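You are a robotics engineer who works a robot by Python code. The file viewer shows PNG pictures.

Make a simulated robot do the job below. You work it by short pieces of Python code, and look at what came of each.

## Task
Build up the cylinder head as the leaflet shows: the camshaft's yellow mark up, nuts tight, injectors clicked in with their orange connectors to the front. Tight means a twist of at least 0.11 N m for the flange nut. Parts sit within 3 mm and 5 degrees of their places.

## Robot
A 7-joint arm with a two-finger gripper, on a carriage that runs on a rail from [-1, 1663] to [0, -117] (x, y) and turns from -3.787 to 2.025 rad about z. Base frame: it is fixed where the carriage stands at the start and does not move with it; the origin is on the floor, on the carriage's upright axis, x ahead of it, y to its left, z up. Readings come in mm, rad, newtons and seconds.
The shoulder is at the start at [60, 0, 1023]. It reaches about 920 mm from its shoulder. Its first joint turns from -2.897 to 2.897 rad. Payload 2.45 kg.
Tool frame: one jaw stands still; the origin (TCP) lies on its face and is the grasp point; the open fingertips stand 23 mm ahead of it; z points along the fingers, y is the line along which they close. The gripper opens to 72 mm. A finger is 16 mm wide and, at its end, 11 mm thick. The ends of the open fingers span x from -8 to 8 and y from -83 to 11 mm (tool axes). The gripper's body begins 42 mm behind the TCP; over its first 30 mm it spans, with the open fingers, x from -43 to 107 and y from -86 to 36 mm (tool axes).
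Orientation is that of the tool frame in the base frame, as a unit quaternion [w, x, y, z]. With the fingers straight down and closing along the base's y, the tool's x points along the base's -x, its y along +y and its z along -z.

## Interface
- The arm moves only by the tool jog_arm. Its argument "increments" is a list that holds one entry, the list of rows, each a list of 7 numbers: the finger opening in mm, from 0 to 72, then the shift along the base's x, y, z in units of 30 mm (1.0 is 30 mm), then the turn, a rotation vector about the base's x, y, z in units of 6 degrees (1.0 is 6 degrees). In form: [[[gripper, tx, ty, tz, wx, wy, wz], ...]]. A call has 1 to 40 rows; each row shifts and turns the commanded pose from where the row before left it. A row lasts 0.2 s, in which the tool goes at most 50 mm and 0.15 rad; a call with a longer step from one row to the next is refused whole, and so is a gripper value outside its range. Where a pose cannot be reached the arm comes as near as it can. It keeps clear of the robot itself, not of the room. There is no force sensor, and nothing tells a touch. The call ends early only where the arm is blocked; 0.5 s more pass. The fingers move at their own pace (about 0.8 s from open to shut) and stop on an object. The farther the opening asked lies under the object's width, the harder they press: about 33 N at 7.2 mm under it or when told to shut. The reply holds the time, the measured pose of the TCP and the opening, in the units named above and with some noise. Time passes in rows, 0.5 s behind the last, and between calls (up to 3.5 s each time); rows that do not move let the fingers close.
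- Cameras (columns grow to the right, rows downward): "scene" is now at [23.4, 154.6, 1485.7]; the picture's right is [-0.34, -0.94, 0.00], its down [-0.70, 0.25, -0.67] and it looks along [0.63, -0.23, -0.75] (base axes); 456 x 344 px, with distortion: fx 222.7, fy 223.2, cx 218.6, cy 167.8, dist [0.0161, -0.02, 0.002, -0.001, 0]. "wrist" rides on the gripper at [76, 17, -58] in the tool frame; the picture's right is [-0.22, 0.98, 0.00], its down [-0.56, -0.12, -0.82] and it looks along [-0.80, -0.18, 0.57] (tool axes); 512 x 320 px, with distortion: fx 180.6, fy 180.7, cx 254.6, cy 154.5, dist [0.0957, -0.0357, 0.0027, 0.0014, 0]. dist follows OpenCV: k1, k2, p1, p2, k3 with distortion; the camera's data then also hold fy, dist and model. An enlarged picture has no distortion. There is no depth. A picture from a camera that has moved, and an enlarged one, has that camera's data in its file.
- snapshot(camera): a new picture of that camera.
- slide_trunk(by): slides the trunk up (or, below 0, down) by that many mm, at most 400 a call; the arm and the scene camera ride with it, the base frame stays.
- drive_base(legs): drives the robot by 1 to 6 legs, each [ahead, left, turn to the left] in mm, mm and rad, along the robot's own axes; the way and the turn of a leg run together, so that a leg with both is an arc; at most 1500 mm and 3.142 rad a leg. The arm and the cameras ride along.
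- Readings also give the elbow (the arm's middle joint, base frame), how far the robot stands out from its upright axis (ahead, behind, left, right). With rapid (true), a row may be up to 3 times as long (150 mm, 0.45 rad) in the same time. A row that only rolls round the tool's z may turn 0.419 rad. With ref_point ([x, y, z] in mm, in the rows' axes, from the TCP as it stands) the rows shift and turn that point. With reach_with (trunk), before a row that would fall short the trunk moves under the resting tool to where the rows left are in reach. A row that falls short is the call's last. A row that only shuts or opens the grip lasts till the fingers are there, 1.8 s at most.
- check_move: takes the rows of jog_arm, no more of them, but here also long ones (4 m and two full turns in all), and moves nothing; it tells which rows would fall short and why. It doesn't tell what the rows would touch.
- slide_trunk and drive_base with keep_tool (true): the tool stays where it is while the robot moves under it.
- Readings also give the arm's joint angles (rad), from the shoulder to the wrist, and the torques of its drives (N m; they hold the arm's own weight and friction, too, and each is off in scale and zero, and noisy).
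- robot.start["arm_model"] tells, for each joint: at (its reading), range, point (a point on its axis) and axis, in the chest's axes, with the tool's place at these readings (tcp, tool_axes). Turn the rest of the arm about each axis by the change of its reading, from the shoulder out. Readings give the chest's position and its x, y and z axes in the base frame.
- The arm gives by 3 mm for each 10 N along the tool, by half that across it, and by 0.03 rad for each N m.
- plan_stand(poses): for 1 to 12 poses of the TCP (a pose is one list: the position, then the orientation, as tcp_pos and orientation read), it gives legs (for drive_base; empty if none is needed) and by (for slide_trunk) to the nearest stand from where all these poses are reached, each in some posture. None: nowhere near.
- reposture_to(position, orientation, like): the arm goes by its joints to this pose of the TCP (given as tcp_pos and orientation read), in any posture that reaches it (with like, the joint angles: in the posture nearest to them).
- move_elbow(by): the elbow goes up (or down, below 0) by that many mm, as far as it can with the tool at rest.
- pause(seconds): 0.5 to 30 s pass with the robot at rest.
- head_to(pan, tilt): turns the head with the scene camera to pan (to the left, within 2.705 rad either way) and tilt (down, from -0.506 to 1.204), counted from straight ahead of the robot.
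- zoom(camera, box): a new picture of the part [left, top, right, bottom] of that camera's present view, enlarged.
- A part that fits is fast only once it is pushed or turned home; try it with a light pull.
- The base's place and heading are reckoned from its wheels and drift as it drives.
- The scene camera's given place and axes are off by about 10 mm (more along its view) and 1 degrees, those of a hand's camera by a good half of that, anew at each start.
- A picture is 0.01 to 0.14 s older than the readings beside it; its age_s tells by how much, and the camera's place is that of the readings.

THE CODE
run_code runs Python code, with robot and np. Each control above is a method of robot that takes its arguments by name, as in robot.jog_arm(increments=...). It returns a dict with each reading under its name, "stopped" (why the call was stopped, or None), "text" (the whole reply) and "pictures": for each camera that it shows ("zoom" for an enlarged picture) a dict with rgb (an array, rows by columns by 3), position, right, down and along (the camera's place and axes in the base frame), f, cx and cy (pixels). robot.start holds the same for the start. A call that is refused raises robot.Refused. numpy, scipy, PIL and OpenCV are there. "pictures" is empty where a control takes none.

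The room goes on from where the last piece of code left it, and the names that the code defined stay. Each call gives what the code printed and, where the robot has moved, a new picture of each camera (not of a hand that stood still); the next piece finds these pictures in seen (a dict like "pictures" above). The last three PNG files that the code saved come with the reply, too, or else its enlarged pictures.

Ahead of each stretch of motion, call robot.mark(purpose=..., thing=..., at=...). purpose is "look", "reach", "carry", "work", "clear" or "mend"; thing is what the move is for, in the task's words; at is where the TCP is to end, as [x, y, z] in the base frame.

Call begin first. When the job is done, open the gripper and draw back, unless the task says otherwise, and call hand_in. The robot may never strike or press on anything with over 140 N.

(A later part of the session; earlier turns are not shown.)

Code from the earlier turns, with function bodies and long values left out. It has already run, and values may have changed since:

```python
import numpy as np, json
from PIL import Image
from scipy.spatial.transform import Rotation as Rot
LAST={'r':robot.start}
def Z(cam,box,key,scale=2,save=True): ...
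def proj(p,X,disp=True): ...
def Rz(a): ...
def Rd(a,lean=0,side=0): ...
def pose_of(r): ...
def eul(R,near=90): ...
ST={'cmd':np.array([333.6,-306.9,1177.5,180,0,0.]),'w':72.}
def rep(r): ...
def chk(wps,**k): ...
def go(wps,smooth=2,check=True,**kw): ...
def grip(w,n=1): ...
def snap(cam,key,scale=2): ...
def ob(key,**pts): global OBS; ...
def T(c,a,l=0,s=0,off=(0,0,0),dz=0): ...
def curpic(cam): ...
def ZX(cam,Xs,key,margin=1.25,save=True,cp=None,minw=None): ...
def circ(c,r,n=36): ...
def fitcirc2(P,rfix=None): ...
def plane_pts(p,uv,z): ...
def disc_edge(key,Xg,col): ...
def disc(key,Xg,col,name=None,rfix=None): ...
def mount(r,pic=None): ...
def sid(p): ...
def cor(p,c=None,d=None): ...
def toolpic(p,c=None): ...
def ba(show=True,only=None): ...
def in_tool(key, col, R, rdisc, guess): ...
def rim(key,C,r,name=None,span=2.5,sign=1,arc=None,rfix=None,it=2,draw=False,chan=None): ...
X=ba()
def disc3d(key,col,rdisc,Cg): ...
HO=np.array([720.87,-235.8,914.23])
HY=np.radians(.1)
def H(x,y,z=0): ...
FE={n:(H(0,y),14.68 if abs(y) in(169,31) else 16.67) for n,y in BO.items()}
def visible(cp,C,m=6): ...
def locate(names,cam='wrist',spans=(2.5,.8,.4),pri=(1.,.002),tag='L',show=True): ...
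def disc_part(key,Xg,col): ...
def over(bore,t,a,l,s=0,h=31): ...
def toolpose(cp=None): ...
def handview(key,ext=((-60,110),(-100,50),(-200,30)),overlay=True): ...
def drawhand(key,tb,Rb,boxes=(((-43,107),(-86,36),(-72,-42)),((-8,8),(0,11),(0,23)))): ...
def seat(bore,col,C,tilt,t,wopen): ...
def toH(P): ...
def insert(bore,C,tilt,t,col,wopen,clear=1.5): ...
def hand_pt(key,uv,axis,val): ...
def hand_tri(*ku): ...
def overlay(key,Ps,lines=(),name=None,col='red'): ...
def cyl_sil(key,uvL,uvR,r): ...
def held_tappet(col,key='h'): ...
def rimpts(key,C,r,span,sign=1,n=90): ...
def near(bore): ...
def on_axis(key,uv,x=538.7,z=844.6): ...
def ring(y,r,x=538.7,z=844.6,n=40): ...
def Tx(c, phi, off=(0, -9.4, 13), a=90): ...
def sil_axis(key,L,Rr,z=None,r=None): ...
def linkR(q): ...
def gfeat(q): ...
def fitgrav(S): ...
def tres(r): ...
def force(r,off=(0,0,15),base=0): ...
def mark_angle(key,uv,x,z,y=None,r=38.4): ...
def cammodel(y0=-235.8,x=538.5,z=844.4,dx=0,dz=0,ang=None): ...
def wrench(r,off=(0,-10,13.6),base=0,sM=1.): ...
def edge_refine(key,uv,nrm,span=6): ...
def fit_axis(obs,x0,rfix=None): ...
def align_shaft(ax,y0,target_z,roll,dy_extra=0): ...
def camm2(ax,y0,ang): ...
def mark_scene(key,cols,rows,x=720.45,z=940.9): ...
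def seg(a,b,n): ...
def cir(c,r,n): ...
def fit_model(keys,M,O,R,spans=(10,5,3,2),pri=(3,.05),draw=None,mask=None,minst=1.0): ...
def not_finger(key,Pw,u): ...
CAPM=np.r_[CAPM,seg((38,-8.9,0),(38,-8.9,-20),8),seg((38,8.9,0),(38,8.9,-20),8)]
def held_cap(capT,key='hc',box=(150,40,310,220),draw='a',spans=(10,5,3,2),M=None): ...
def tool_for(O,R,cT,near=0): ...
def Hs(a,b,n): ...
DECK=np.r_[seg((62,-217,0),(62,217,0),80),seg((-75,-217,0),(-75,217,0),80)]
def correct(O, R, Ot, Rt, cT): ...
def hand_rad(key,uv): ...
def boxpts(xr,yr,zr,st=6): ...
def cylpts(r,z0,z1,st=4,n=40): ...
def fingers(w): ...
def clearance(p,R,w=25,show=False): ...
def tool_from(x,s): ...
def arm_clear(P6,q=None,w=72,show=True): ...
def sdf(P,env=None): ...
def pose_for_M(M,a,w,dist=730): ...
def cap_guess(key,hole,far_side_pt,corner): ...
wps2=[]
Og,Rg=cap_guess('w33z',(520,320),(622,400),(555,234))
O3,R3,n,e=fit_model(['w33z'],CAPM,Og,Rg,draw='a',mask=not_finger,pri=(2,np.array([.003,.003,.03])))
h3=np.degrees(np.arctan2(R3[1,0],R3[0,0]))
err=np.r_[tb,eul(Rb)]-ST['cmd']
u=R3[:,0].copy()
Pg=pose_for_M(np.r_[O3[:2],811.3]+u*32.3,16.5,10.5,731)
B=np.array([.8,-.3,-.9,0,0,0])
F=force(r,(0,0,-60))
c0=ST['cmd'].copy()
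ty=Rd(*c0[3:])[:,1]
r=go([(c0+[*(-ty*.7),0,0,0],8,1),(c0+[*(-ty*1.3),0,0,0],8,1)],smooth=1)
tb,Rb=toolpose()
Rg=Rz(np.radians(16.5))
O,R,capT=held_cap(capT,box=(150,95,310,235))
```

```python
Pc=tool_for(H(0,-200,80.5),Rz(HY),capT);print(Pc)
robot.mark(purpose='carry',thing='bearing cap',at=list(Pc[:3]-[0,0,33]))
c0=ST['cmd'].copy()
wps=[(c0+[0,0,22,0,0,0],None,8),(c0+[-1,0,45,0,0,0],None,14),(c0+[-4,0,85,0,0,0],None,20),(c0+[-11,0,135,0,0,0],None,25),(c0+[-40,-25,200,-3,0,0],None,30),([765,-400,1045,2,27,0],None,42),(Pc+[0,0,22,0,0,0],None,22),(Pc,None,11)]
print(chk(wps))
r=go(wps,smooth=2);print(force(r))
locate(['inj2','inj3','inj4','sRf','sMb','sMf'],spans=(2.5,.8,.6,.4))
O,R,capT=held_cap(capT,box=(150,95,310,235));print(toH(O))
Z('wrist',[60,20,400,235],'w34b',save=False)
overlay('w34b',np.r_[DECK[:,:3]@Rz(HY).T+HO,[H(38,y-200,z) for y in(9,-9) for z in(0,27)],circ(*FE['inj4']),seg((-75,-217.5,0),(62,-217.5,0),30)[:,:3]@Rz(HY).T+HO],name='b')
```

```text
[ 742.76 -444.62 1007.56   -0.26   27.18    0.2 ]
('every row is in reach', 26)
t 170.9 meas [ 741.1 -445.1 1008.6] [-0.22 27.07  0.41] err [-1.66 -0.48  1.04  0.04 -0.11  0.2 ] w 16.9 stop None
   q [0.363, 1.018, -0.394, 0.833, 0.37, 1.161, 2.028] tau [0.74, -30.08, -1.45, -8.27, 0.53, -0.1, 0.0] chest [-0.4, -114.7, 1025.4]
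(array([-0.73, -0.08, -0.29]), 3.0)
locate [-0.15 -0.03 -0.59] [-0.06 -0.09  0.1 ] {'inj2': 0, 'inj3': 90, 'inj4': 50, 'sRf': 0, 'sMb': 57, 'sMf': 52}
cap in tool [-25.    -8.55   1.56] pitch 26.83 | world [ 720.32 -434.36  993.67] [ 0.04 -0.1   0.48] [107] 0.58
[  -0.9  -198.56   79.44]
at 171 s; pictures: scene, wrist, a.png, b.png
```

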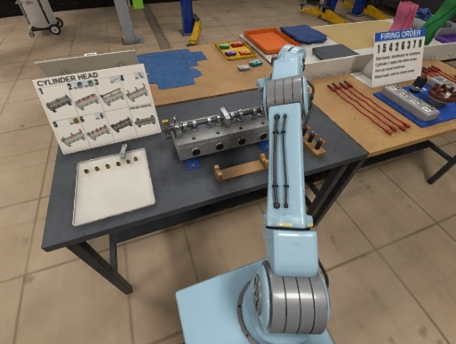

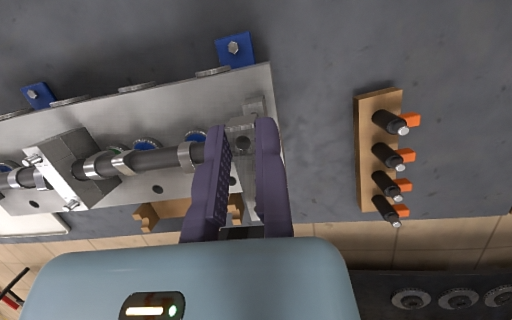

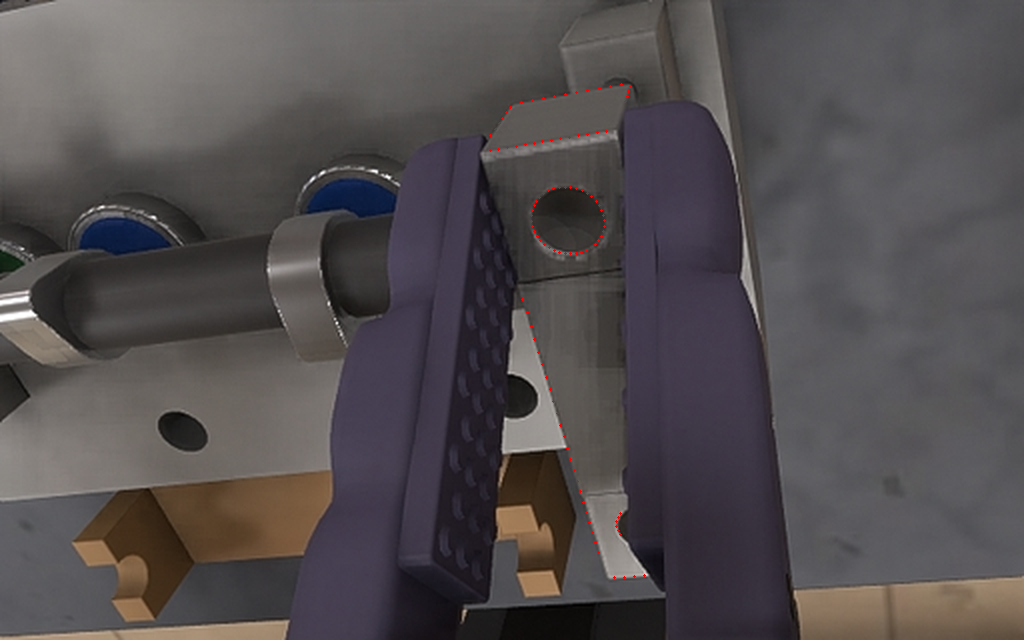

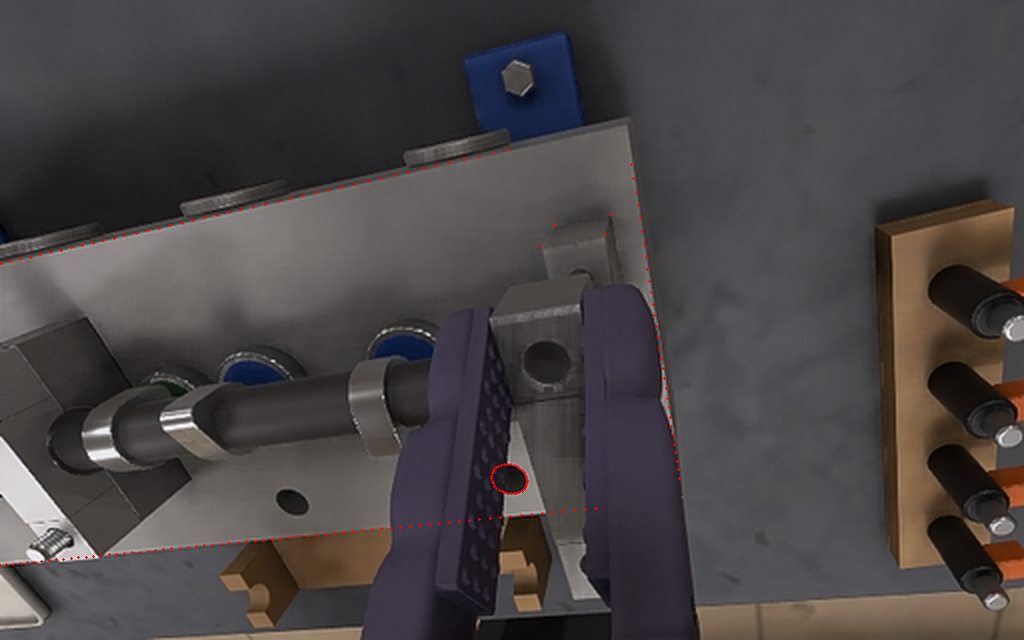

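```python
Z('wrist',[335,85,455,240],'w34inj',save=False)
P1=correct(O,R,H(0,-200,79),Rz(HY),capT);print(P1-ST['cmd'])
r=go([(P1,None,2),(P1+[0,0,-9,0,0,0],None,3)],smooth=1);F=force(r);print(F)
assert abs(F[0][2])<4
O,R,cT=held_cap(capT,box=(150,95,310,235));assert abs(np.degrees(np.arctan2(cT[1][2,0],cT[1][0,0]))-26.9)<1
r=go([(P1+[0,0,-28,0,0,0],None,6),(P1+[0,0,-33.5,0,0,0],None,3)],smooth=1);print(force(r))
locate(['inj3','inj4','sRb','sMb','sMf'],spans=(2.5,.8,.6,.4))
O,R,cT=held_cap(capT,box=(150,95,310,235));print(toH(O))
overlay('w34inj',[],name='b')
```

```text
[ 0.93 -1.31 -0.4   0.31 -0.1  -0.54]
t 172.0 meas [ 742.6 -444.7  998.6] [ 0.19 27.29 -0.28] err [-1.09  1.23  0.44  0.14  0.21  0.05] w 16.9 stop None
   q [0.361, 1.021, -0.391, 0.855, 0.386, 1.121, 2.025] tau [0.79, -29.16, -2.07, -8.38, 0.43, -0.09, 0.07] chest [-0.4, -114.8, 1025.4]
(array([-0.43,  0.24,  0.2 ]), 0.9)
cap in tool [-25.13  -8.65   1.66] pitch 26.88 | world [ 720.53 -435.64  985.16] [ 0.36 -0.49 -0.1 ] [108] 0.45
t 173.5 meas [ 741.7 -445.4  975.6] [ 0.22 27.18 -0.41] err [-1.99  0.53  1.94  0.17  0.1  -0.07] w 16.9 stop None
   q [0.361, 1.038, -0.379, 0.888, 0.415, 1.063, 2.016] tau [0.14, -27.11, -1.86, -7.26, 0.28, 0.05, 0.1] chest [-0.5, -114.7, 1025.5]
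(array([-0.5 , -0.12,  3.14]), 2.1)
locate [-0.37  0.6  -0.39] [-0.07 -0.11  0.03] {'inj3': 90, 'inj4': 22, 'sRb': 46}
cap in tool [-23.51  -7.89  -0.5 ] pitch 23.91 | world [ 721.26 -436.45  963.27] [-0.39 -3.26 -0.18] [101] 0.68
[   0.04 -200.65   49.04]
at 173 s; pictures: scene, wrist, a.png, b.png
```

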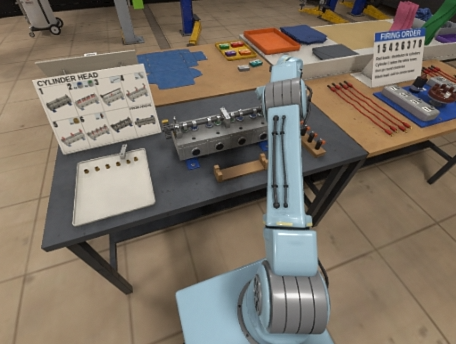

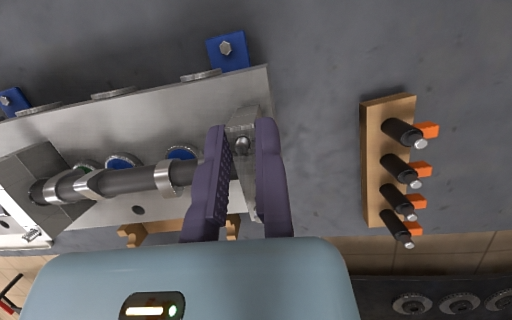

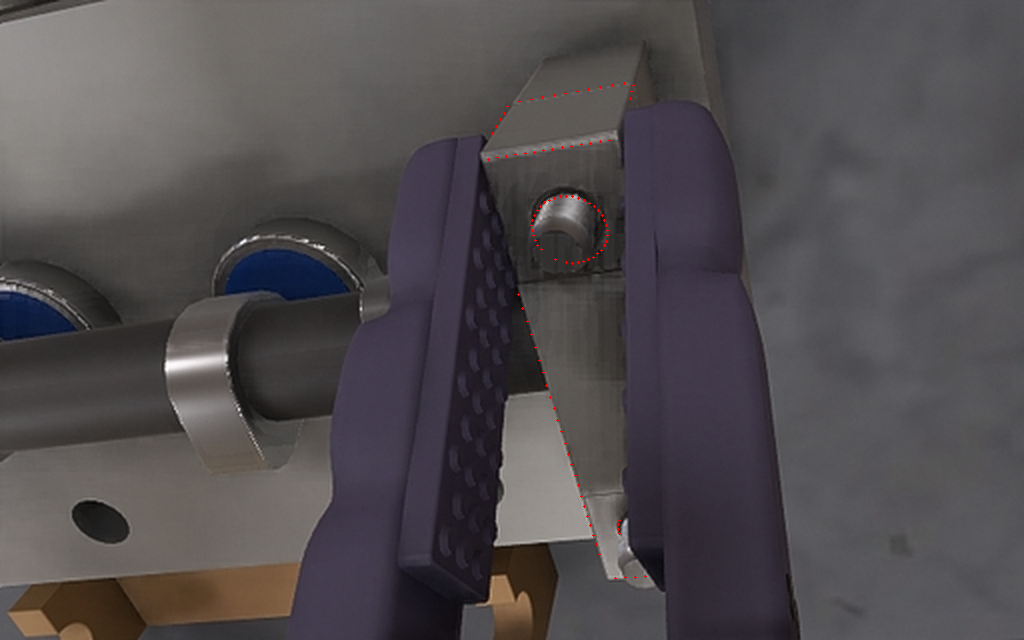

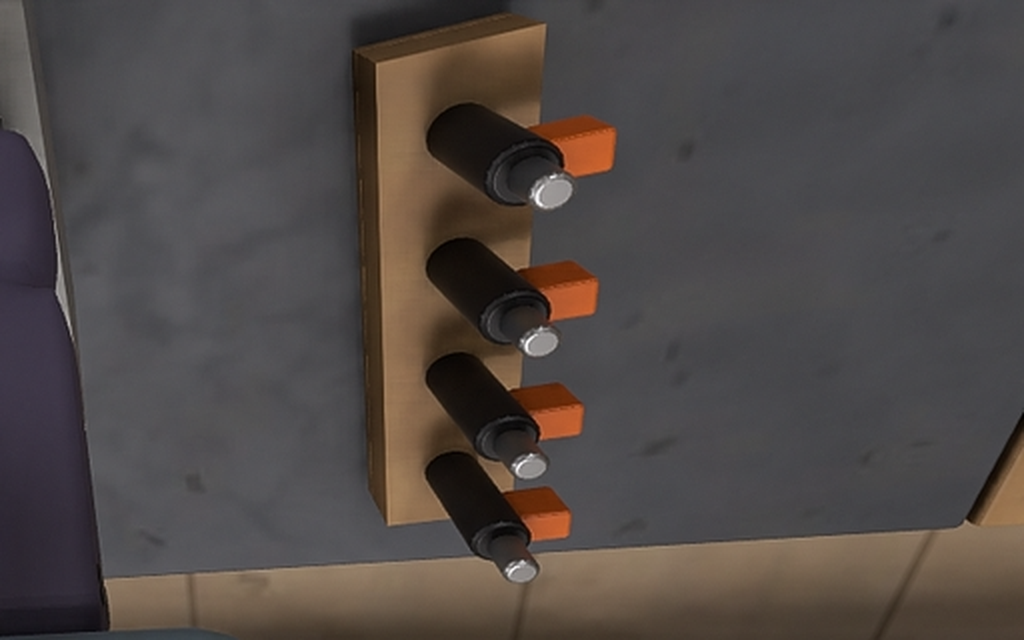

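```python
robot.mark(purpose='clear',thing='bearing cap',at=list(ST['cmd'][:3]+[0,0,80]))
c0=ST['cmd'].copy();ty=Rd(*c0[3:])[:,1]
r=go([(c0+[0,0,1.,0,0,0],23,2),(c0+[*(ty[:2]*2),2,0,0,0],23,2),(c0+[*(ty[:2]*2),16,0,0,0],23,14)],smooth=1);print(force(r))
r=robot.slide_trunk(by=78);print(r['text'])
CAP1=(X['cap1a']+X['cap1b'])/2;d1=X['cap1a']-X['cap1b'];a1=np.degrees(np.arctan2(d1[1],d1[0]));d1/=np.linalg.norm(d1)
Pg=T(CAP1-24*d1-[0,0,4],a1,20,0,(0,-11.5,19));print(Pg)
robot.mark(purpose='reach',thing='bearing cap',at=list(Pg[:3]))
r=robot.drive_base(legs=[[0,235,0]]);LAST['r']=r;print(r['text'])
tb,Rb=toolpose();print(tb,eul(Rb))
snap('wrist','w35')
locate(['inj1','inj2','inj3','inj4','sMf','sMb'],spans=(4,1.5,.6,.4),pri=(3,.003));tb,Rb=toolpose();print(tb,eul(Rb))
```

```text
t 174.7 meas [ 742.9 -447.2  989.5] [ 0.22 27.07 -0.41] err [-0.79  0.73 -0.16  0.17 -0.01 -0.07] w 22.8 stop None
   q [0.365, 1.035, -0.389, 0.85, 0.391, 1.114, 2.023] tau [1.82, -30.24, -1.84, -8.09, 0.52, -0.13, 0.02] chest [-0.2, -114.8, 1025.4]
(array([-0.21,  0.41, -0.53]), 3.5)
t: 176.2
tcp_pos: [742.3, -448.1, 1066.6]
orientation: [0.003, 0.972, 0.001, 0.234]
width: 22.8
joint angles: [0.374, 1.033, -0.365, 0.853, 0.37, 1.103, 2.032]
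joint torques: [0.76, -30.0, -2.09, -8.4, 0.27, 0.04, 0.11]
elbow: [399.8, -261.1, 1282.9]
trunk travel left (down, up): [-585.0, 5.0]
robot x, y, heading: [-0.6, -107.3, 0.004]
stands out: [806.0, 228.0, 1987.0, 393.0]
chest position: [-0.5, -113.5, 1103.9]
chest axes: [[1.0, 0.0009, 0.0], [-0.0009, 1.0, 0.0], [0.0, 0.0, 1.0]]
head pan, tilt: [-0.346, 0.843]
[760.52 191.66 837.4  -13.39  20.     0.  ]
t: 178.1
tcp_pos: [743.3, -211.6, 1067.5]
orientation: [0.003, 0.972, 0.001, 0.234]
width: 22.8
joint angles: [0.374, 1.03, -0.365, 0.855, 0.372, 1.103, 2.032]
joint torques: [0.7, -29.02, -2.26, -8.4, 0.36, -0.05, 0.08]
elbow: [395.0, -20.7, 1281.1]
trunk travel left (down, up): [-586.0, 4.0]
robot x, y, heading: [1.1, 125.2, 0.002]
stands out: [806.0, 228.0, 1752.0, 448.0]
chest position: [0.2, 121.2, 1103.1]
chest axes: [[1.0, 0.001, 0.0], [-0.001, 1.0, -0.0001], [0.0, 0.0001, 1.0]]
head pan, tilt: [-0.346, 0.843]
[ 741.72 -211.6  1066.38] [ 0.18 27.16 -0.26]
locate [1.25 1.07 0.11] [-0.18  0.14  0.13] {'inj1': 21, 'inj2': 20, 'inj3': 90, 'inj4': 90, 'sMf': 72, 'sMb': 54}
[ 742.67 -210.72 1066.62] [ 0.23 26.94 -0.42]
at 178 s; pictures: scene, wrist, w35.png
```

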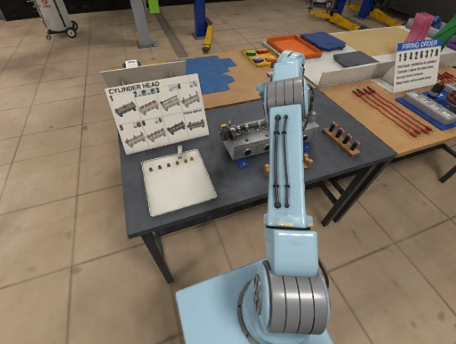

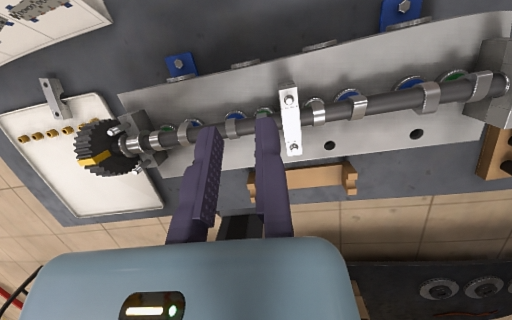

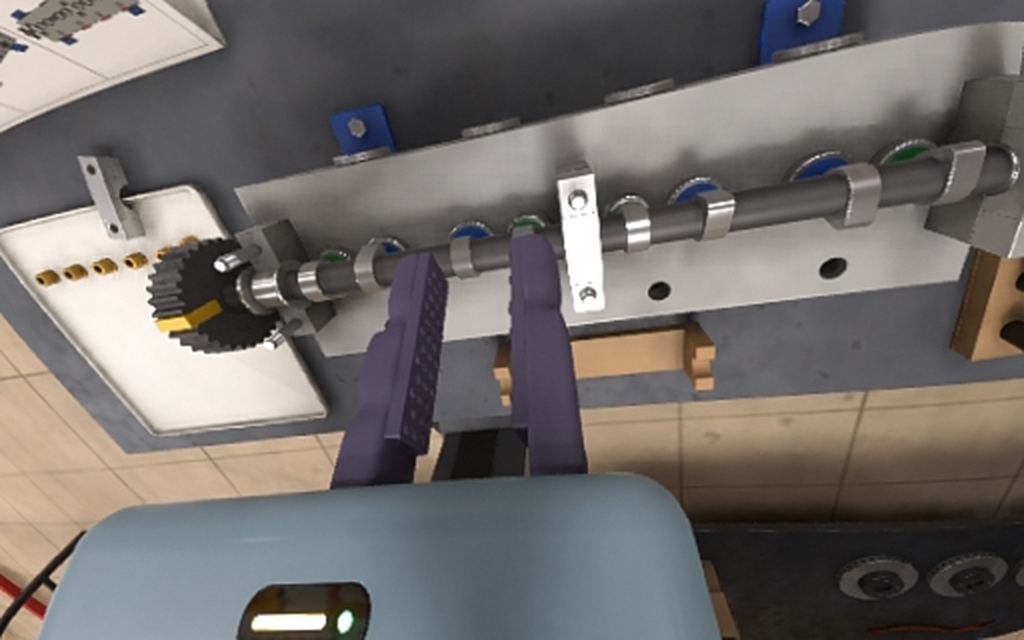

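```python
Z('wrist',[60,105,170,190],'w35g',save=False);axN=[720.72,940.9,-.0017,0]
def markmodel(ang,y0=-236.3):
    L=[];a=np.radians(ang);u=np.array([np.sin(a),0,np.cos(a)]);v=np.array([np.cos(a),0,-np.sin(a)])
    for s in(-4,4):
        c=np.array([720.45,y0,940.9])+s*v;L.append(np.array([c+u*16+[0,231.5,0],c+u*38.4+[0,231.5,0],c+u*38.4+[0,252,0],c+u*16+[0,252,0]]))
    return L+[ring(y0+232,37.8,720.45,940.9)]
overlay('w35g',[],markmodel(0),name='b')
ST['cmd']=np.r_[tb+[.8,-.7,.2],ST['cmd'][3:]]
r=go([([760,60,1030,-8,22,0],30,45),(Pg+[0,0,100,0,0,0],30,42),(Pg+[0,0,50,0,0,0],30,28)],smooth=2)
cp=curpic('wrist');ZX('wrist',np.r_[circ(X['cap1a'],18),circ(X['cap1b'],18)],'w36z',cp=cp,save=False)
Rg=np.array([d1,np.cross([0,0,1],d1)/np.linalg.norm(d1[:2]),np.zeros(3)]).T;Rg[:,2]=np.cross(Rg[:,0],Rg[:,1])
O1,R1,n,e=fit_model(['w36z'],CAPM,CAP1,Rg,draw='a',mask=not_finger,pri=(1.5,np.array([.01,.01,.03])));print(O1,CAP1,np.degrees(Rot.from_matrix(R1).as_euler('ZYX')),n,e)
tb,Rb=toolpose();print(tb-ST['cmd'][:3]);snap('wrist','w36');
```

```text
t 181.9 meas [757.7 191.4 887.3] [-13.28  20.07  -0.1 ] err [-2.82 -0.26 -0.1   0.11  0.07 -0.1 ] w 30.0 stop None
   q [-0.456, 1.21, -0.681, 1.211, 0.653, 0.735, 2.813] tau [1.16, -28.74, -4.63, -6.27, 0.17, -0.33, 0.05] chest [-0.2, 122.3, 1100.9]
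[793.38 194.99 821.84] [792.8  195.8  821.89] [-13.2    4.61   0.51] [168] 0.4211697895249228
[-1.27 -0.76  0.04]
at 182 s; pictures: scene, wrist, b.png, a.png, w36.png
```

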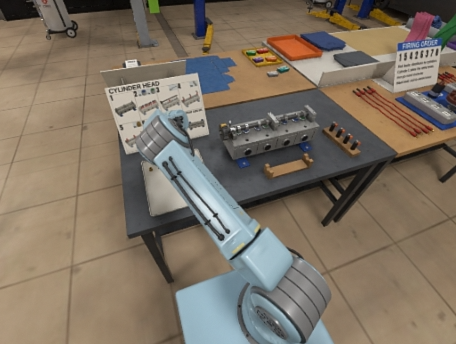

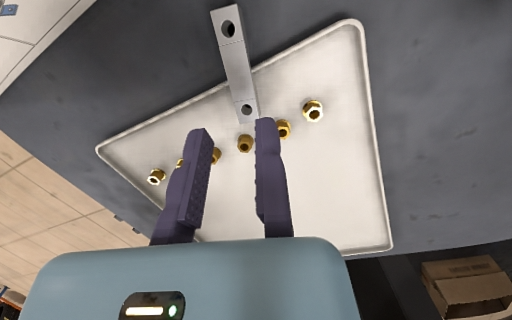

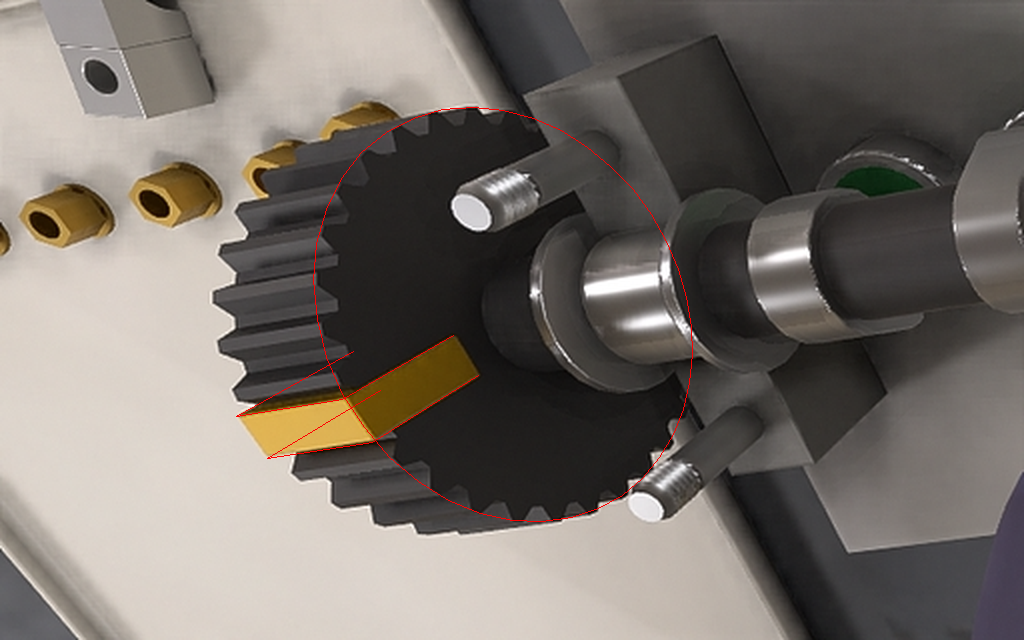

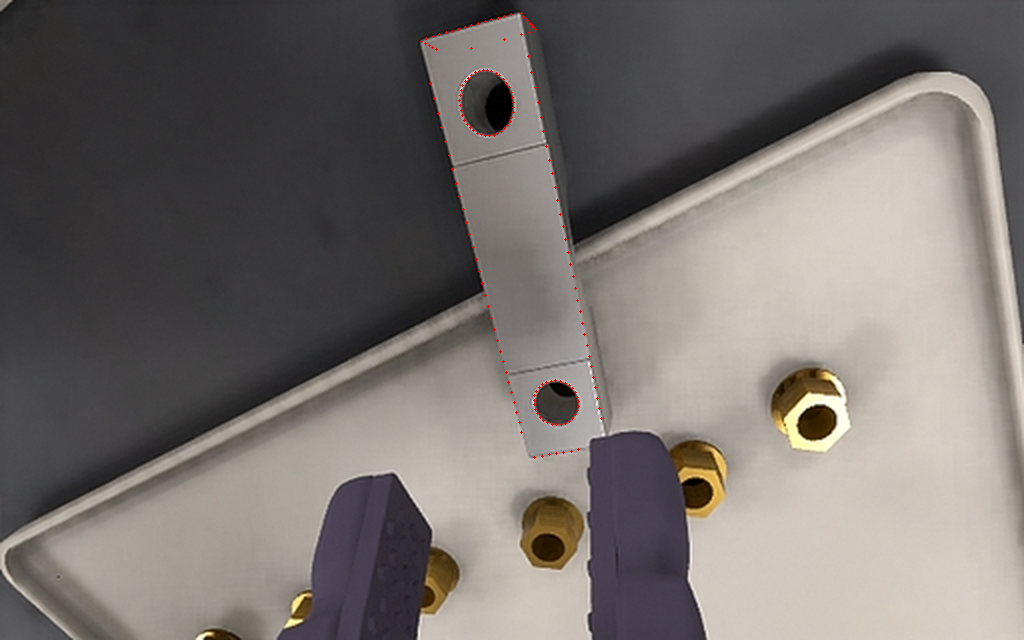

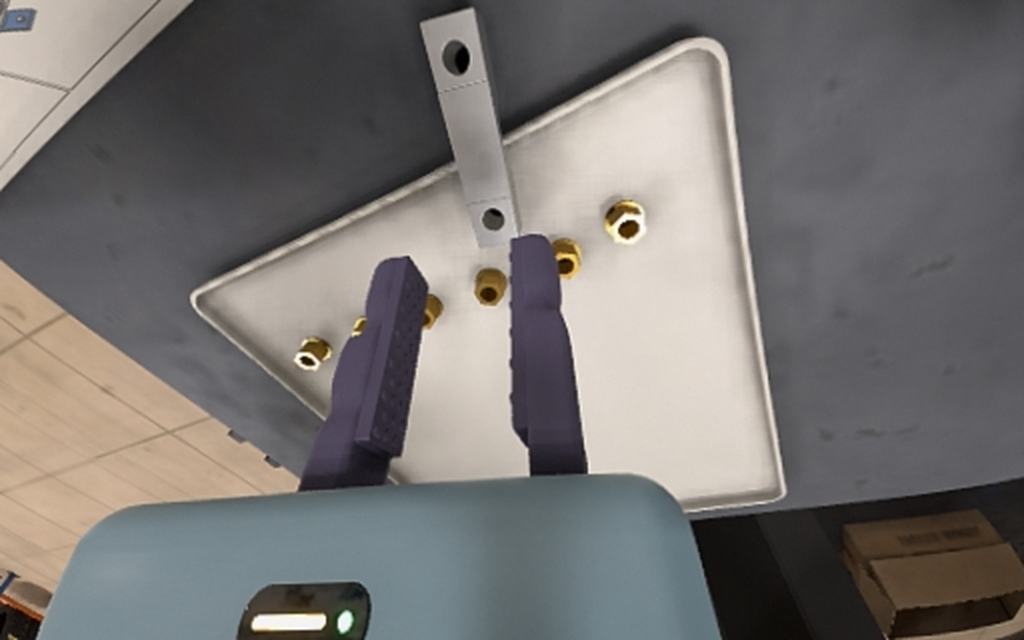

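```python
Z('wrist',[232,92,332,160],'w36n',save=False);Z('wrist',[138,135,238,200],'w36m',save=False)
Pg=T(O1-24*R1[:,0]-[0,0,4],-13.2,20,0,(0,-11.5,18.5))+[1.3,.7,0,0,0,0]
r=go([(Pg+[0,0,15,0,0,0],30,20),(Pg,30,7)],smooth=1);F=force(r);print(F);assert np.linalg.norm(F[0])<4
c0=ST['cmd'].copy();ty=Rd(*c0[3:])[:,1]
r=go([(c0+[*(-ty*1.),0,0,0],8,1),(c0+[*(-ty*2.),0,0,0],8,1)],smooth=1);print(force(r))
tb,Rb=toolpose();capT=(Rb.T@(O1-tb),Rb.T@R1)
O,R,capT=held_cap(capT,box=(130,0,310,180));overlay('w36n',[],name='b');overlay('w36m',[],name='c')
```

```text
t 183.3 meas [760.6 191.3 837.5] [-13.3   20.06   0.02] err [-2.   -0.1   0.35 -0.1   0.06  0.02] w 30.0 stop None
   q [-0.433, 1.297, -0.649, 1.168, 0.705, 0.674, 2.82] tau [0.95, -28.98, -4.56, -5.3, 0.13, -0.3, 0.03] chest [-0.1, 122.3, 1100.9]
(array([-0.16, -0.08,  0.56]), 2.2)
t 184.0 meas [761.8 191.  836.7] [-13.02  19.98  -0.27] err [-1.26 -2.35 -0.45  0.18 -0.02 -0.27] w 16.9 stop None
   q [-0.435, 1.299, -0.649, 1.164, 0.702, 0.675, 2.819] tau [0.31, -28.21, -5.3, -6.18, 0.03, -0.24, 0.1] chest [-0.2, 122.4, 1100.9]
(array([ 0.17, -0.09, -0.24]), 3.3)
cap in tool [23.46 -8.9  24.33] pitch 25.41 | world [793.06 194.28 821.51] [-13.16   5.32   0.2 ] [139] 0.43
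at 184 s; pictures: scene, wrist, a.png, b.png, c.png
```

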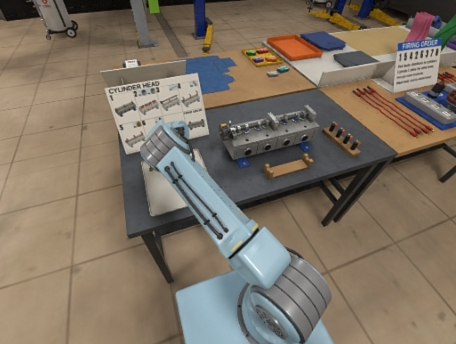

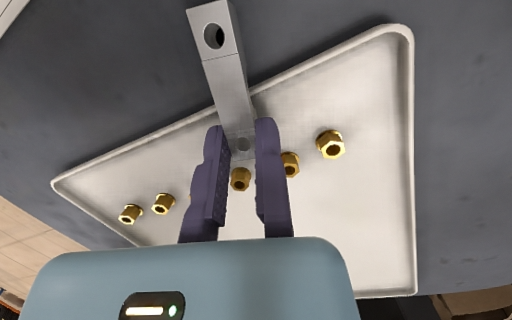

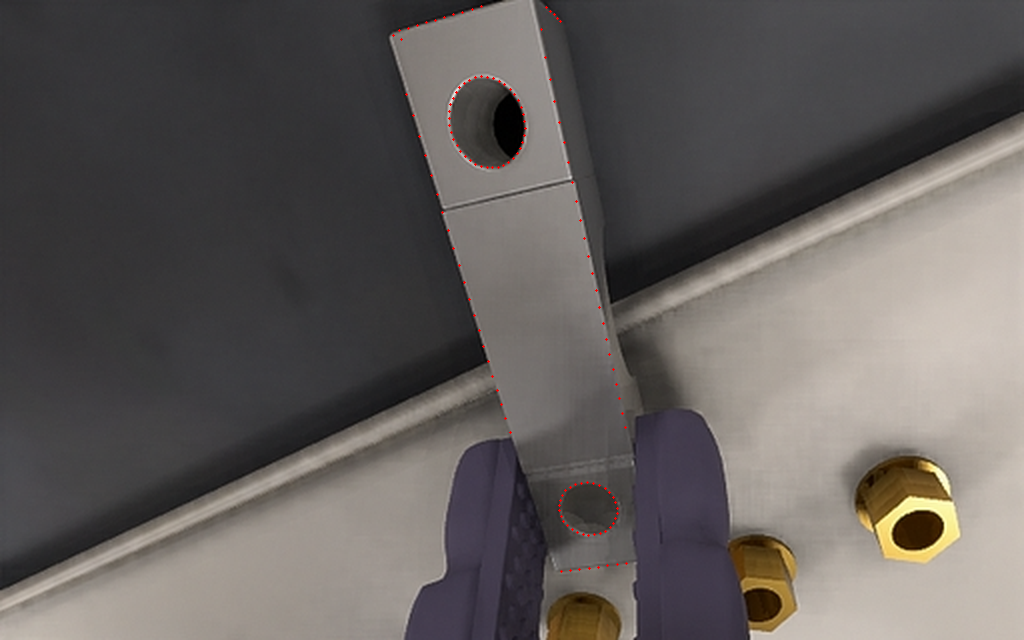

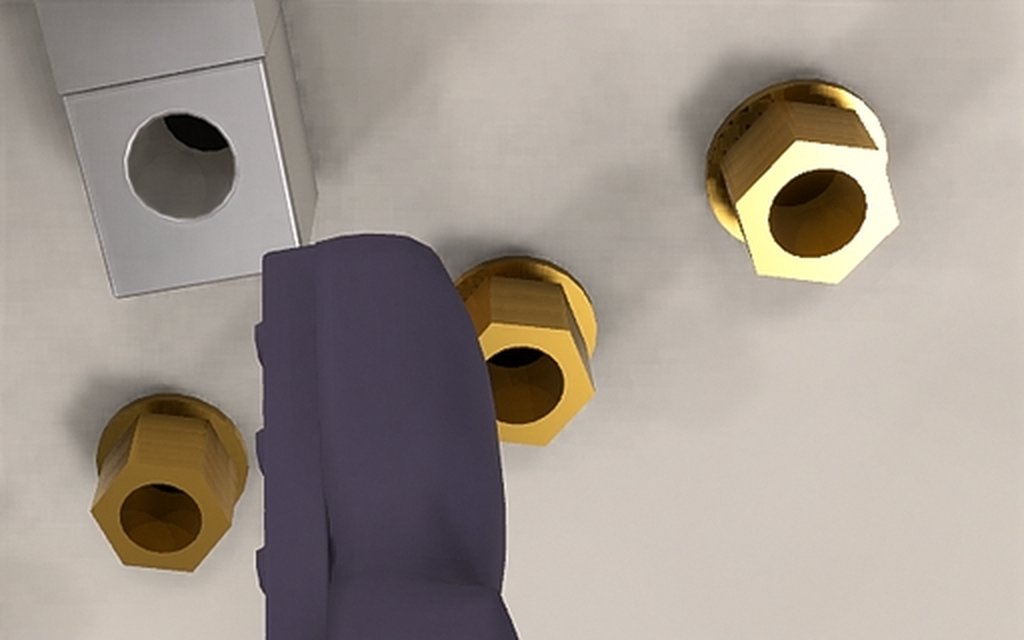

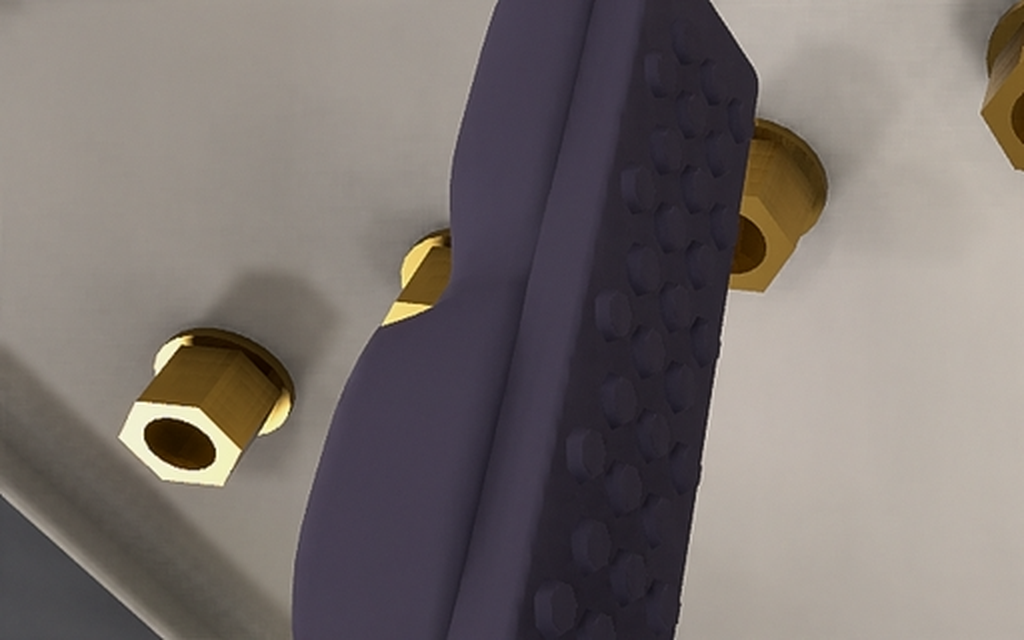

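```python
Z('wrist',[110,120,350,235],'w37n',save=False)
Pc=tool_for(H(0,200,80.5),Rz(HY),capT);print(Pc)
robot.mark(purpose='carry',thing='bearing cap',at=list(Pc[:3]-[0,0,33]))
c0=ST['cmd'].copy()
wps=[(c0+[0,0,25,0,0,0],None,14),(c0+[-10,-20,110,3,1,0],None,35),([705,70,1045,-3,24,0],None,42),(Pc+[0,8,40,0,0,0],None,35),(Pc+[0,0,20,0,0,0],None,20),(Pc,None,11)]
r=go(wps,smooth=2);print(force(r))
snap('wrist','w38')
locate(['inj1','inj2','inj3','sMf','sMb'],spans=(2.5,.8,.6,.4))
O,R,capT=held_cap(capT,box=(130,0,310,180));print(toH(O))
Z('wrist',[100,0,450,219],'w38b',save=False)
overlay('w38b',np.r_[DECK[:,:3]@Rz(HY).T+HO,[H(38,y+200,z) for y in(9,-9) for z in(0,27)],circ(*FE['inj1']),circ(*FE['inj2']),circ(*FE['sLb'])],name='b')
```

```text
[ 688.93  -44.79 1006.67    0.34   25.41   -0.24]
t 187.9 meas [ 687.4  -45.1 1006.1] [ 0.67 25.4  -0.39] err [-1.53 -0.31 -0.57  0.34 -0.   -0.15] w 16.9 stop None
   q [0.045, 0.815, -0.405, 1.545, 0.712, 0.623, 2.004] tau [1.6, -25.74, -2.52, -7.07, 0.35, -0.07, 0.04] chest [-0.9, 122.2, 1101.9]
(array([ 0.37,  0.26, -1.06]), 2.2)
locate [-0.93  0.26 -0.37] [0.02 0.01 0.12] {'inj1': 90, 'inj2': 90}
cap in tool [23.4  -8.76 24.41] pitch 25.14 | world [719.72 -35.52 993.52] [ 0.37 -0.26 -0.25] [140] 0.4
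[ -0.8  200.28  79.29]
at 188 s; pictures: scene, wrist, w38.png, a.png, b.png
```

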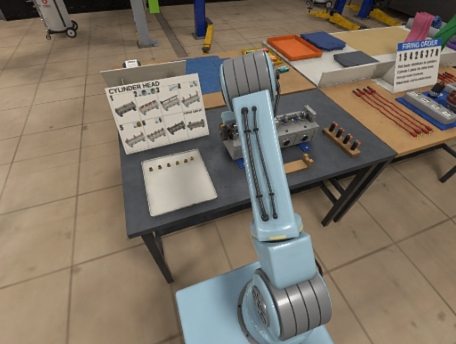

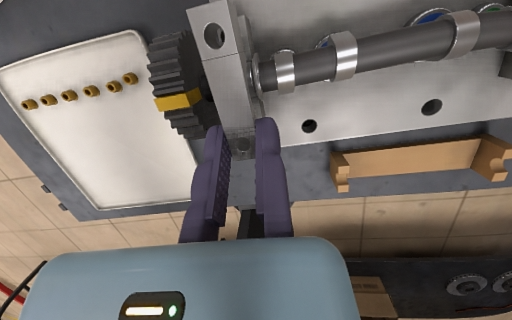

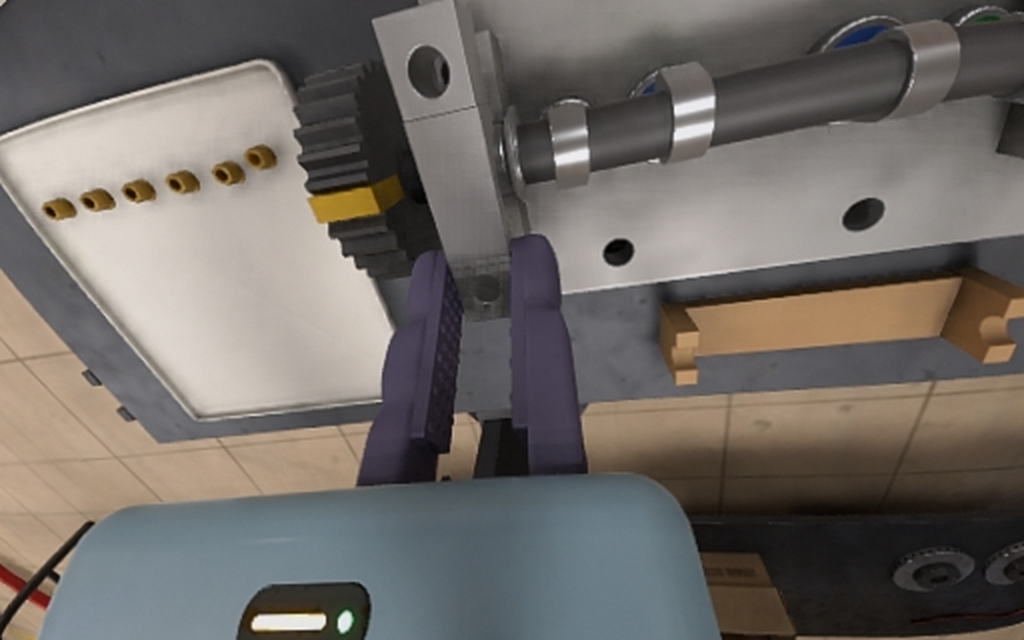

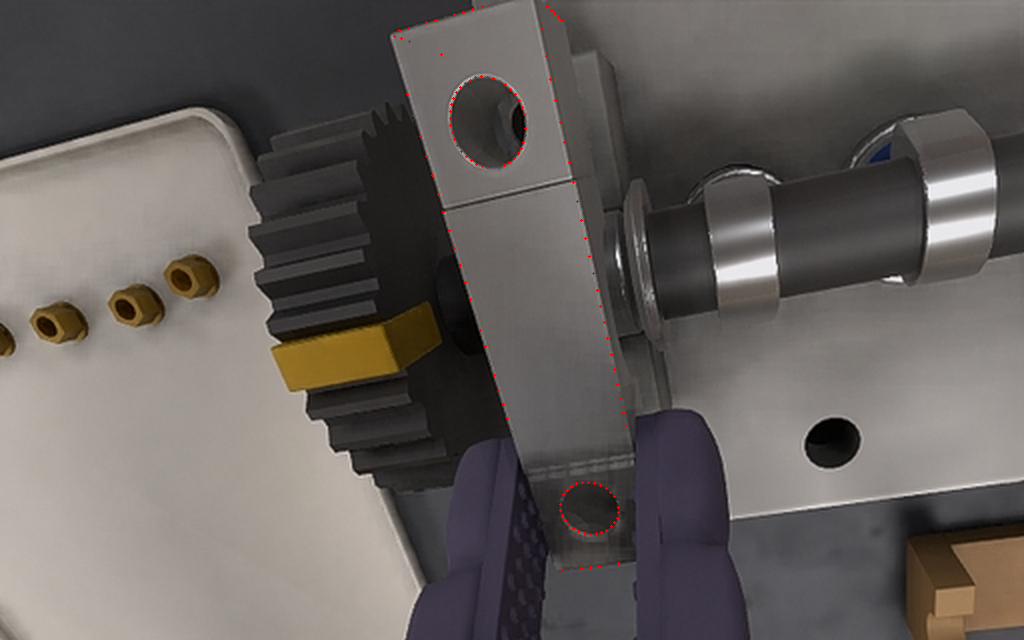

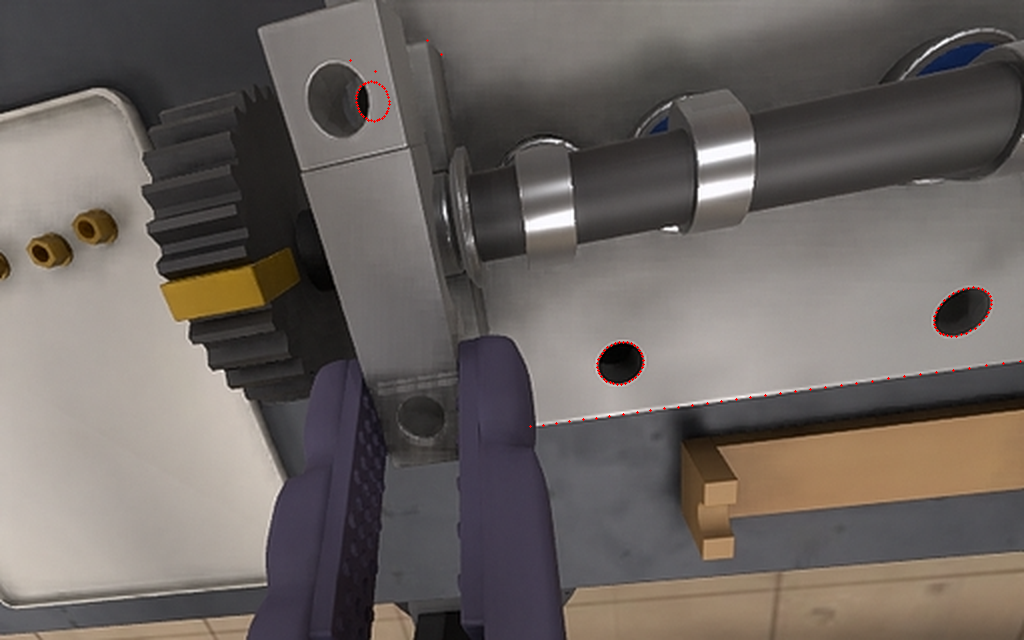

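```python
Z('wrist',[15,60,145,125],'w38n',save=False)
P1=correct(O,R,H(0,200,79),Rz(HY),capT);print(P1-ST['cmd'])
r=go([(P1,None,2),(P1+[0,0,-9,0,0,0],None,3)],smooth=1);F=force(r);print(F)
assert abs(F[0][2])<4
O,R,cT=held_cap(capT,box=(130,0,310,180));assert abs(np.degrees(np.arctan2(cT[1][2,0],cT[1][0,0]))-25.1)<1
r=go([(P1+[0,0,-28,0,0,0],None,6),(P1+[0,0,-33.5,0,0,0],None,3)],smooth=1);print(force(r))
locate(['inj1','inj2','sLb','sLf'],spans=(2.5,.8,.6,.4))
O,R,cT=held_cap(cT,box=(130,0,310,180),spans=(3,2),M=CAPM[70:]);print(toH(O))
```

```text
[ 0.81 -0.18 -0.18 -0.39 -0.27  0.28]
t 189.2 meas [687.1 -45.7 998.3] [ 0.15 25.07 -0.15] err [-2.64 -0.73  0.8   0.2  -0.07 -0.19] w 16.9 stop None
   q [0.047, 0.829, -0.403, 1.545, 0.723, 0.616, 2.005] tau [0.99, -25.09, -2.33, -6.76, 0.31, 0.05, 0.05] chest [-1.1, 122.1, 1101.9]
(array([ 0.41, -0.25, -0.08]), 1.1)
cap in tool [23.4  -8.82 24.47] pitch 25.33 | world [720.05 -36.69 986.26] [ 0.04  0.25 -0.19] [140] 0.52
t 190.6 meas [688.  -45.6 974.4] [ 0.12 25.18 -0.03] err [-1.74 -0.63  1.4   0.17  0.04 -0.07] w 16.9 stop None
   q [0.07, 0.862, -0.365, 1.552, 0.773, 0.564, 1.974] tau [2.0, -23.11, -2.66, -6.42, 0.17, -0.08, 0.11] chest [-1.1, 122.3, 1102.0]
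(array([-0.59,  1.31,  3.08]), 1.7)
locate [-0.4   1.47 -0.58] [-0.04 -0.05  0.14] {'inj1': 90, 'inj2': 90, 'sLb': 52, 'sLf': 44}
cap in tool [23.27 -8.77 24.41] pitch 24.82 | world [720.17 -35.67 961.58] [-0.02 -0.36 -0.01] [79] 0.63
[ -0.35 200.13  47.35]
at 191 s; pictures: scene, wrist, a.png
```

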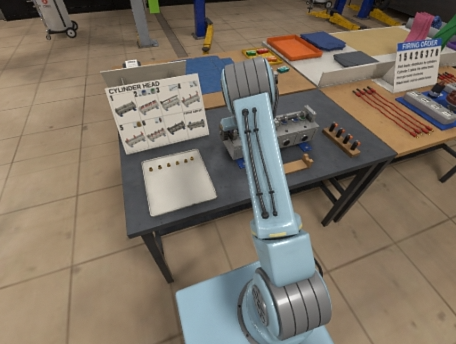

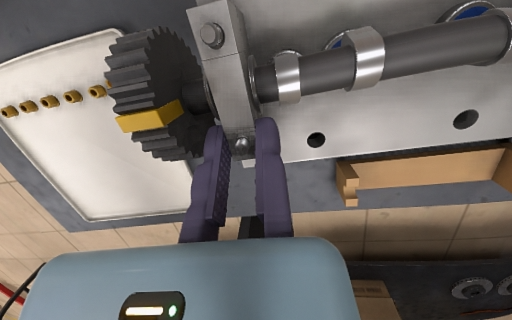

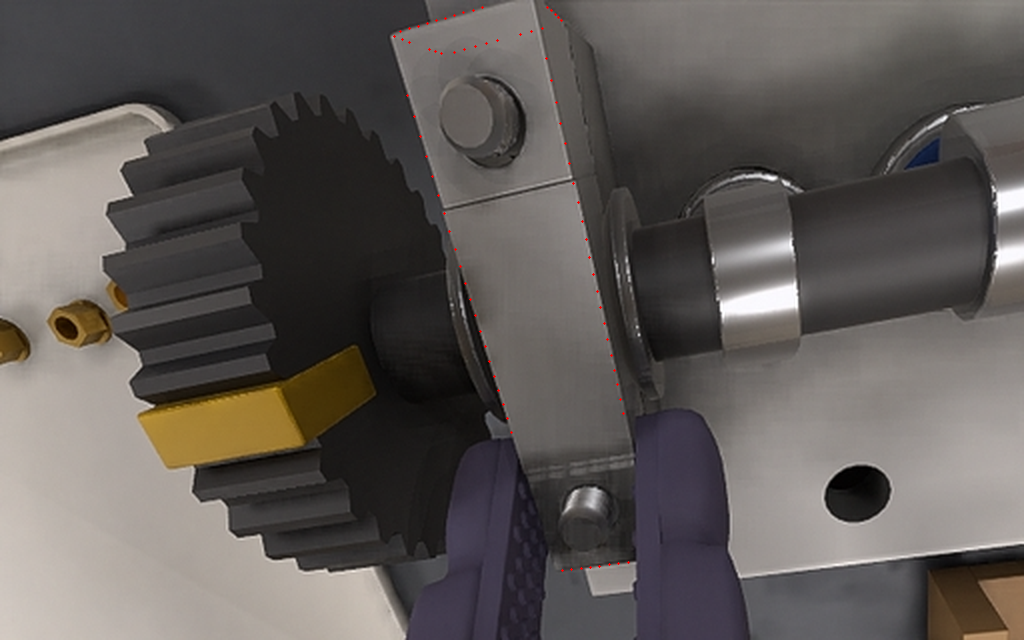

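```python
import inspect
N0=np.array([[730.3,344,815],[731,303,815],[733,262,815],[733,222,815],[733,183,815],[735.8,152.8,815]])
cs=curpic('scene'); cw=curpic('wrist')
print(proj(cor(cs),N0,False)); print(proj(cor(cw),N0,False))
Image.fromarray(cs['rgb']).resize((912,688)).save('s.png'); Image.fromarray(cw['rgb']).resize((1024,640)).save('w.png')
```

```text
[[150.53 168.26]
 [159.74 165.95]
 [168.7  163.48]
 [177.35 161.41]
 [185.63 159.44]
 [191.79 157.53]]
[[  5.13 113.15]
 [ 24.46 107.55]
 [ 45.46 100.92]
 [ 68.93  95.71]
 [ 93.38  90.58]
 [111.93  84.29]]
at 191 s; pictures: s.png, w.png
```

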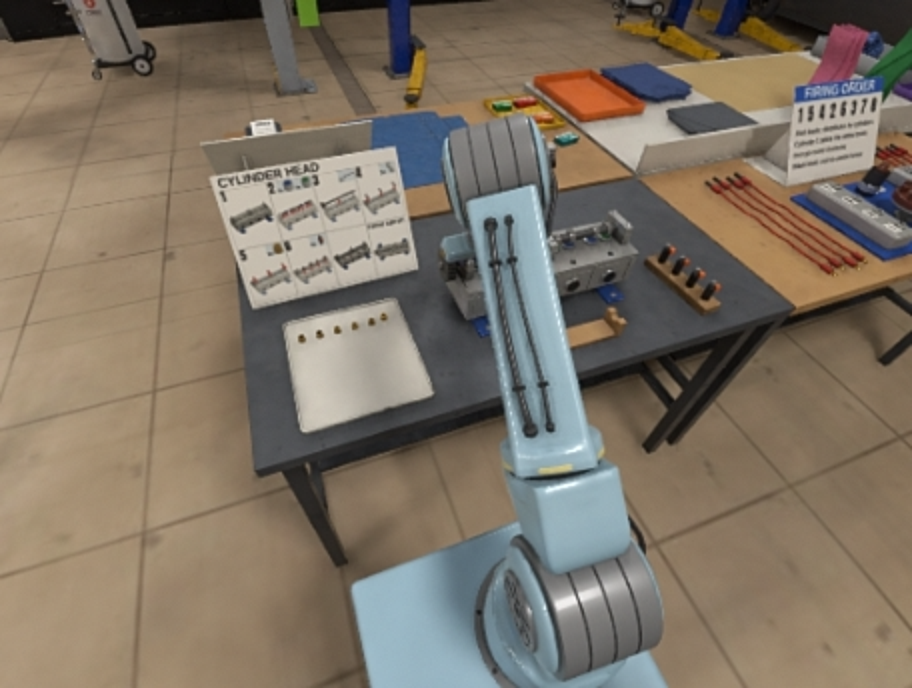

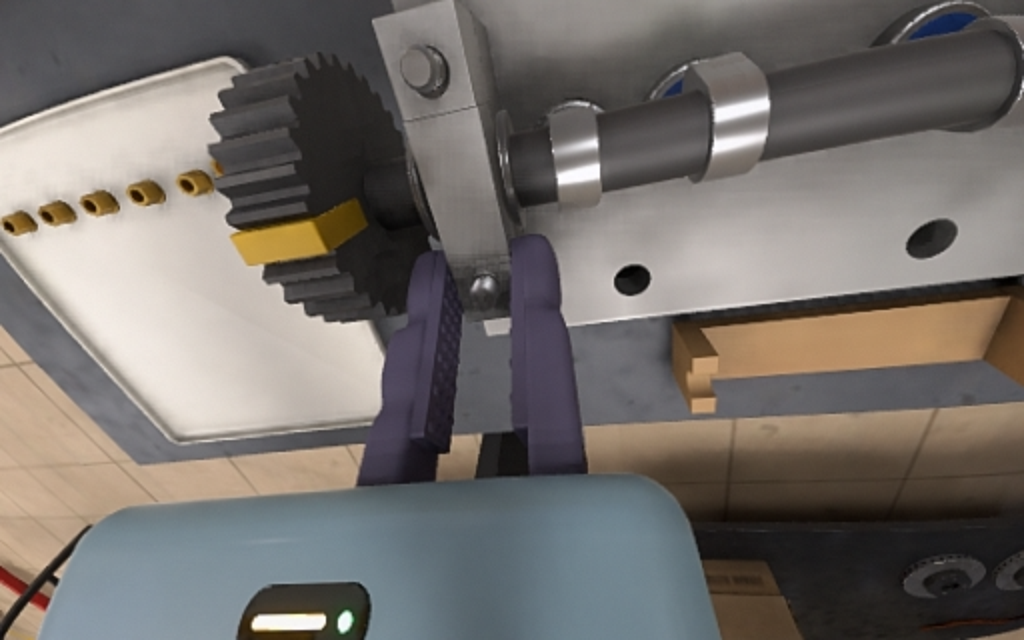

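```python
Z('scene',[135,135,211,192],'s39n'); Z('scene',[120,110,196,167],'s39leaf')
overlay('w2nuts',N0,name='o1')
for k in ['w2nuts','w3left','w36n','w36m','w37n','w38n','s0tray']:
    p=cor(k);print(k,p['position'],p['f'],p['rgb'].shape,np.round(proj(p,N0)).tolist())
```

```text
w2nuts [ 716.07  390.42 1000.23] 440.2 (320, 512, 3) [[113.0, 192.0], [328.0, 275.0], [538.0, 346.0], [722.0, 422.0], [892.0, 493.0], [1034.0, 531.0]]
w3left [ 772.53 -136.53 1101.3 ] 415.8 (320, 512, 3) [[246.0, 580.0], [320.0, 562.0], [395.0, 539.0], [476.0, 520.0], [558.0, 502.0], [620.0, 479.0]]
w36n [811.01 161.49 965.92] 857.4 (320, 512, 3) [[-679.0, 826.0], [-431.0, 729.0], [-157.0, 612.0], [160.0, 495.0], [512.0, 365.0], [812.0, 225.0]]
w36m [811.01 161.49 965.92] 895.0 (320, 512, 3) [[177.0, 441.0], [436.0, 341.0], [723.0, 218.0], [1053.0, 97.0], [1420.0, -39.0], [1733.0, -185.0]]
w37n [813.32 163.31 914.82] 399.0 (320, 512, 3) [[67.0, 496.0], [204.0, 453.0], [360.0, 398.0], [545.0, 343.0], [760.0, 279.0], [951.0, 206.0]]
w38n [ 737.88  -60.39 1089.12] 748.7 (320, 512, 3) [[104.0, 428.0], [259.0, 390.0], [417.0, 344.0], [586.0, 306.0], [758.0, 268.0], [890.0, 221.0]]
s0tray [  12.85  162.94 1490.36] 815.6 (347, 456, 3) [[242.0, 240.0], [318.0, 222.0], [392.0, 203.0], [464.0, 187.0], [532.0, 172.0], [583.0, 157.0]]
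at 191 s; pictures: s39n.png, s39leaf.png, o1.png
```

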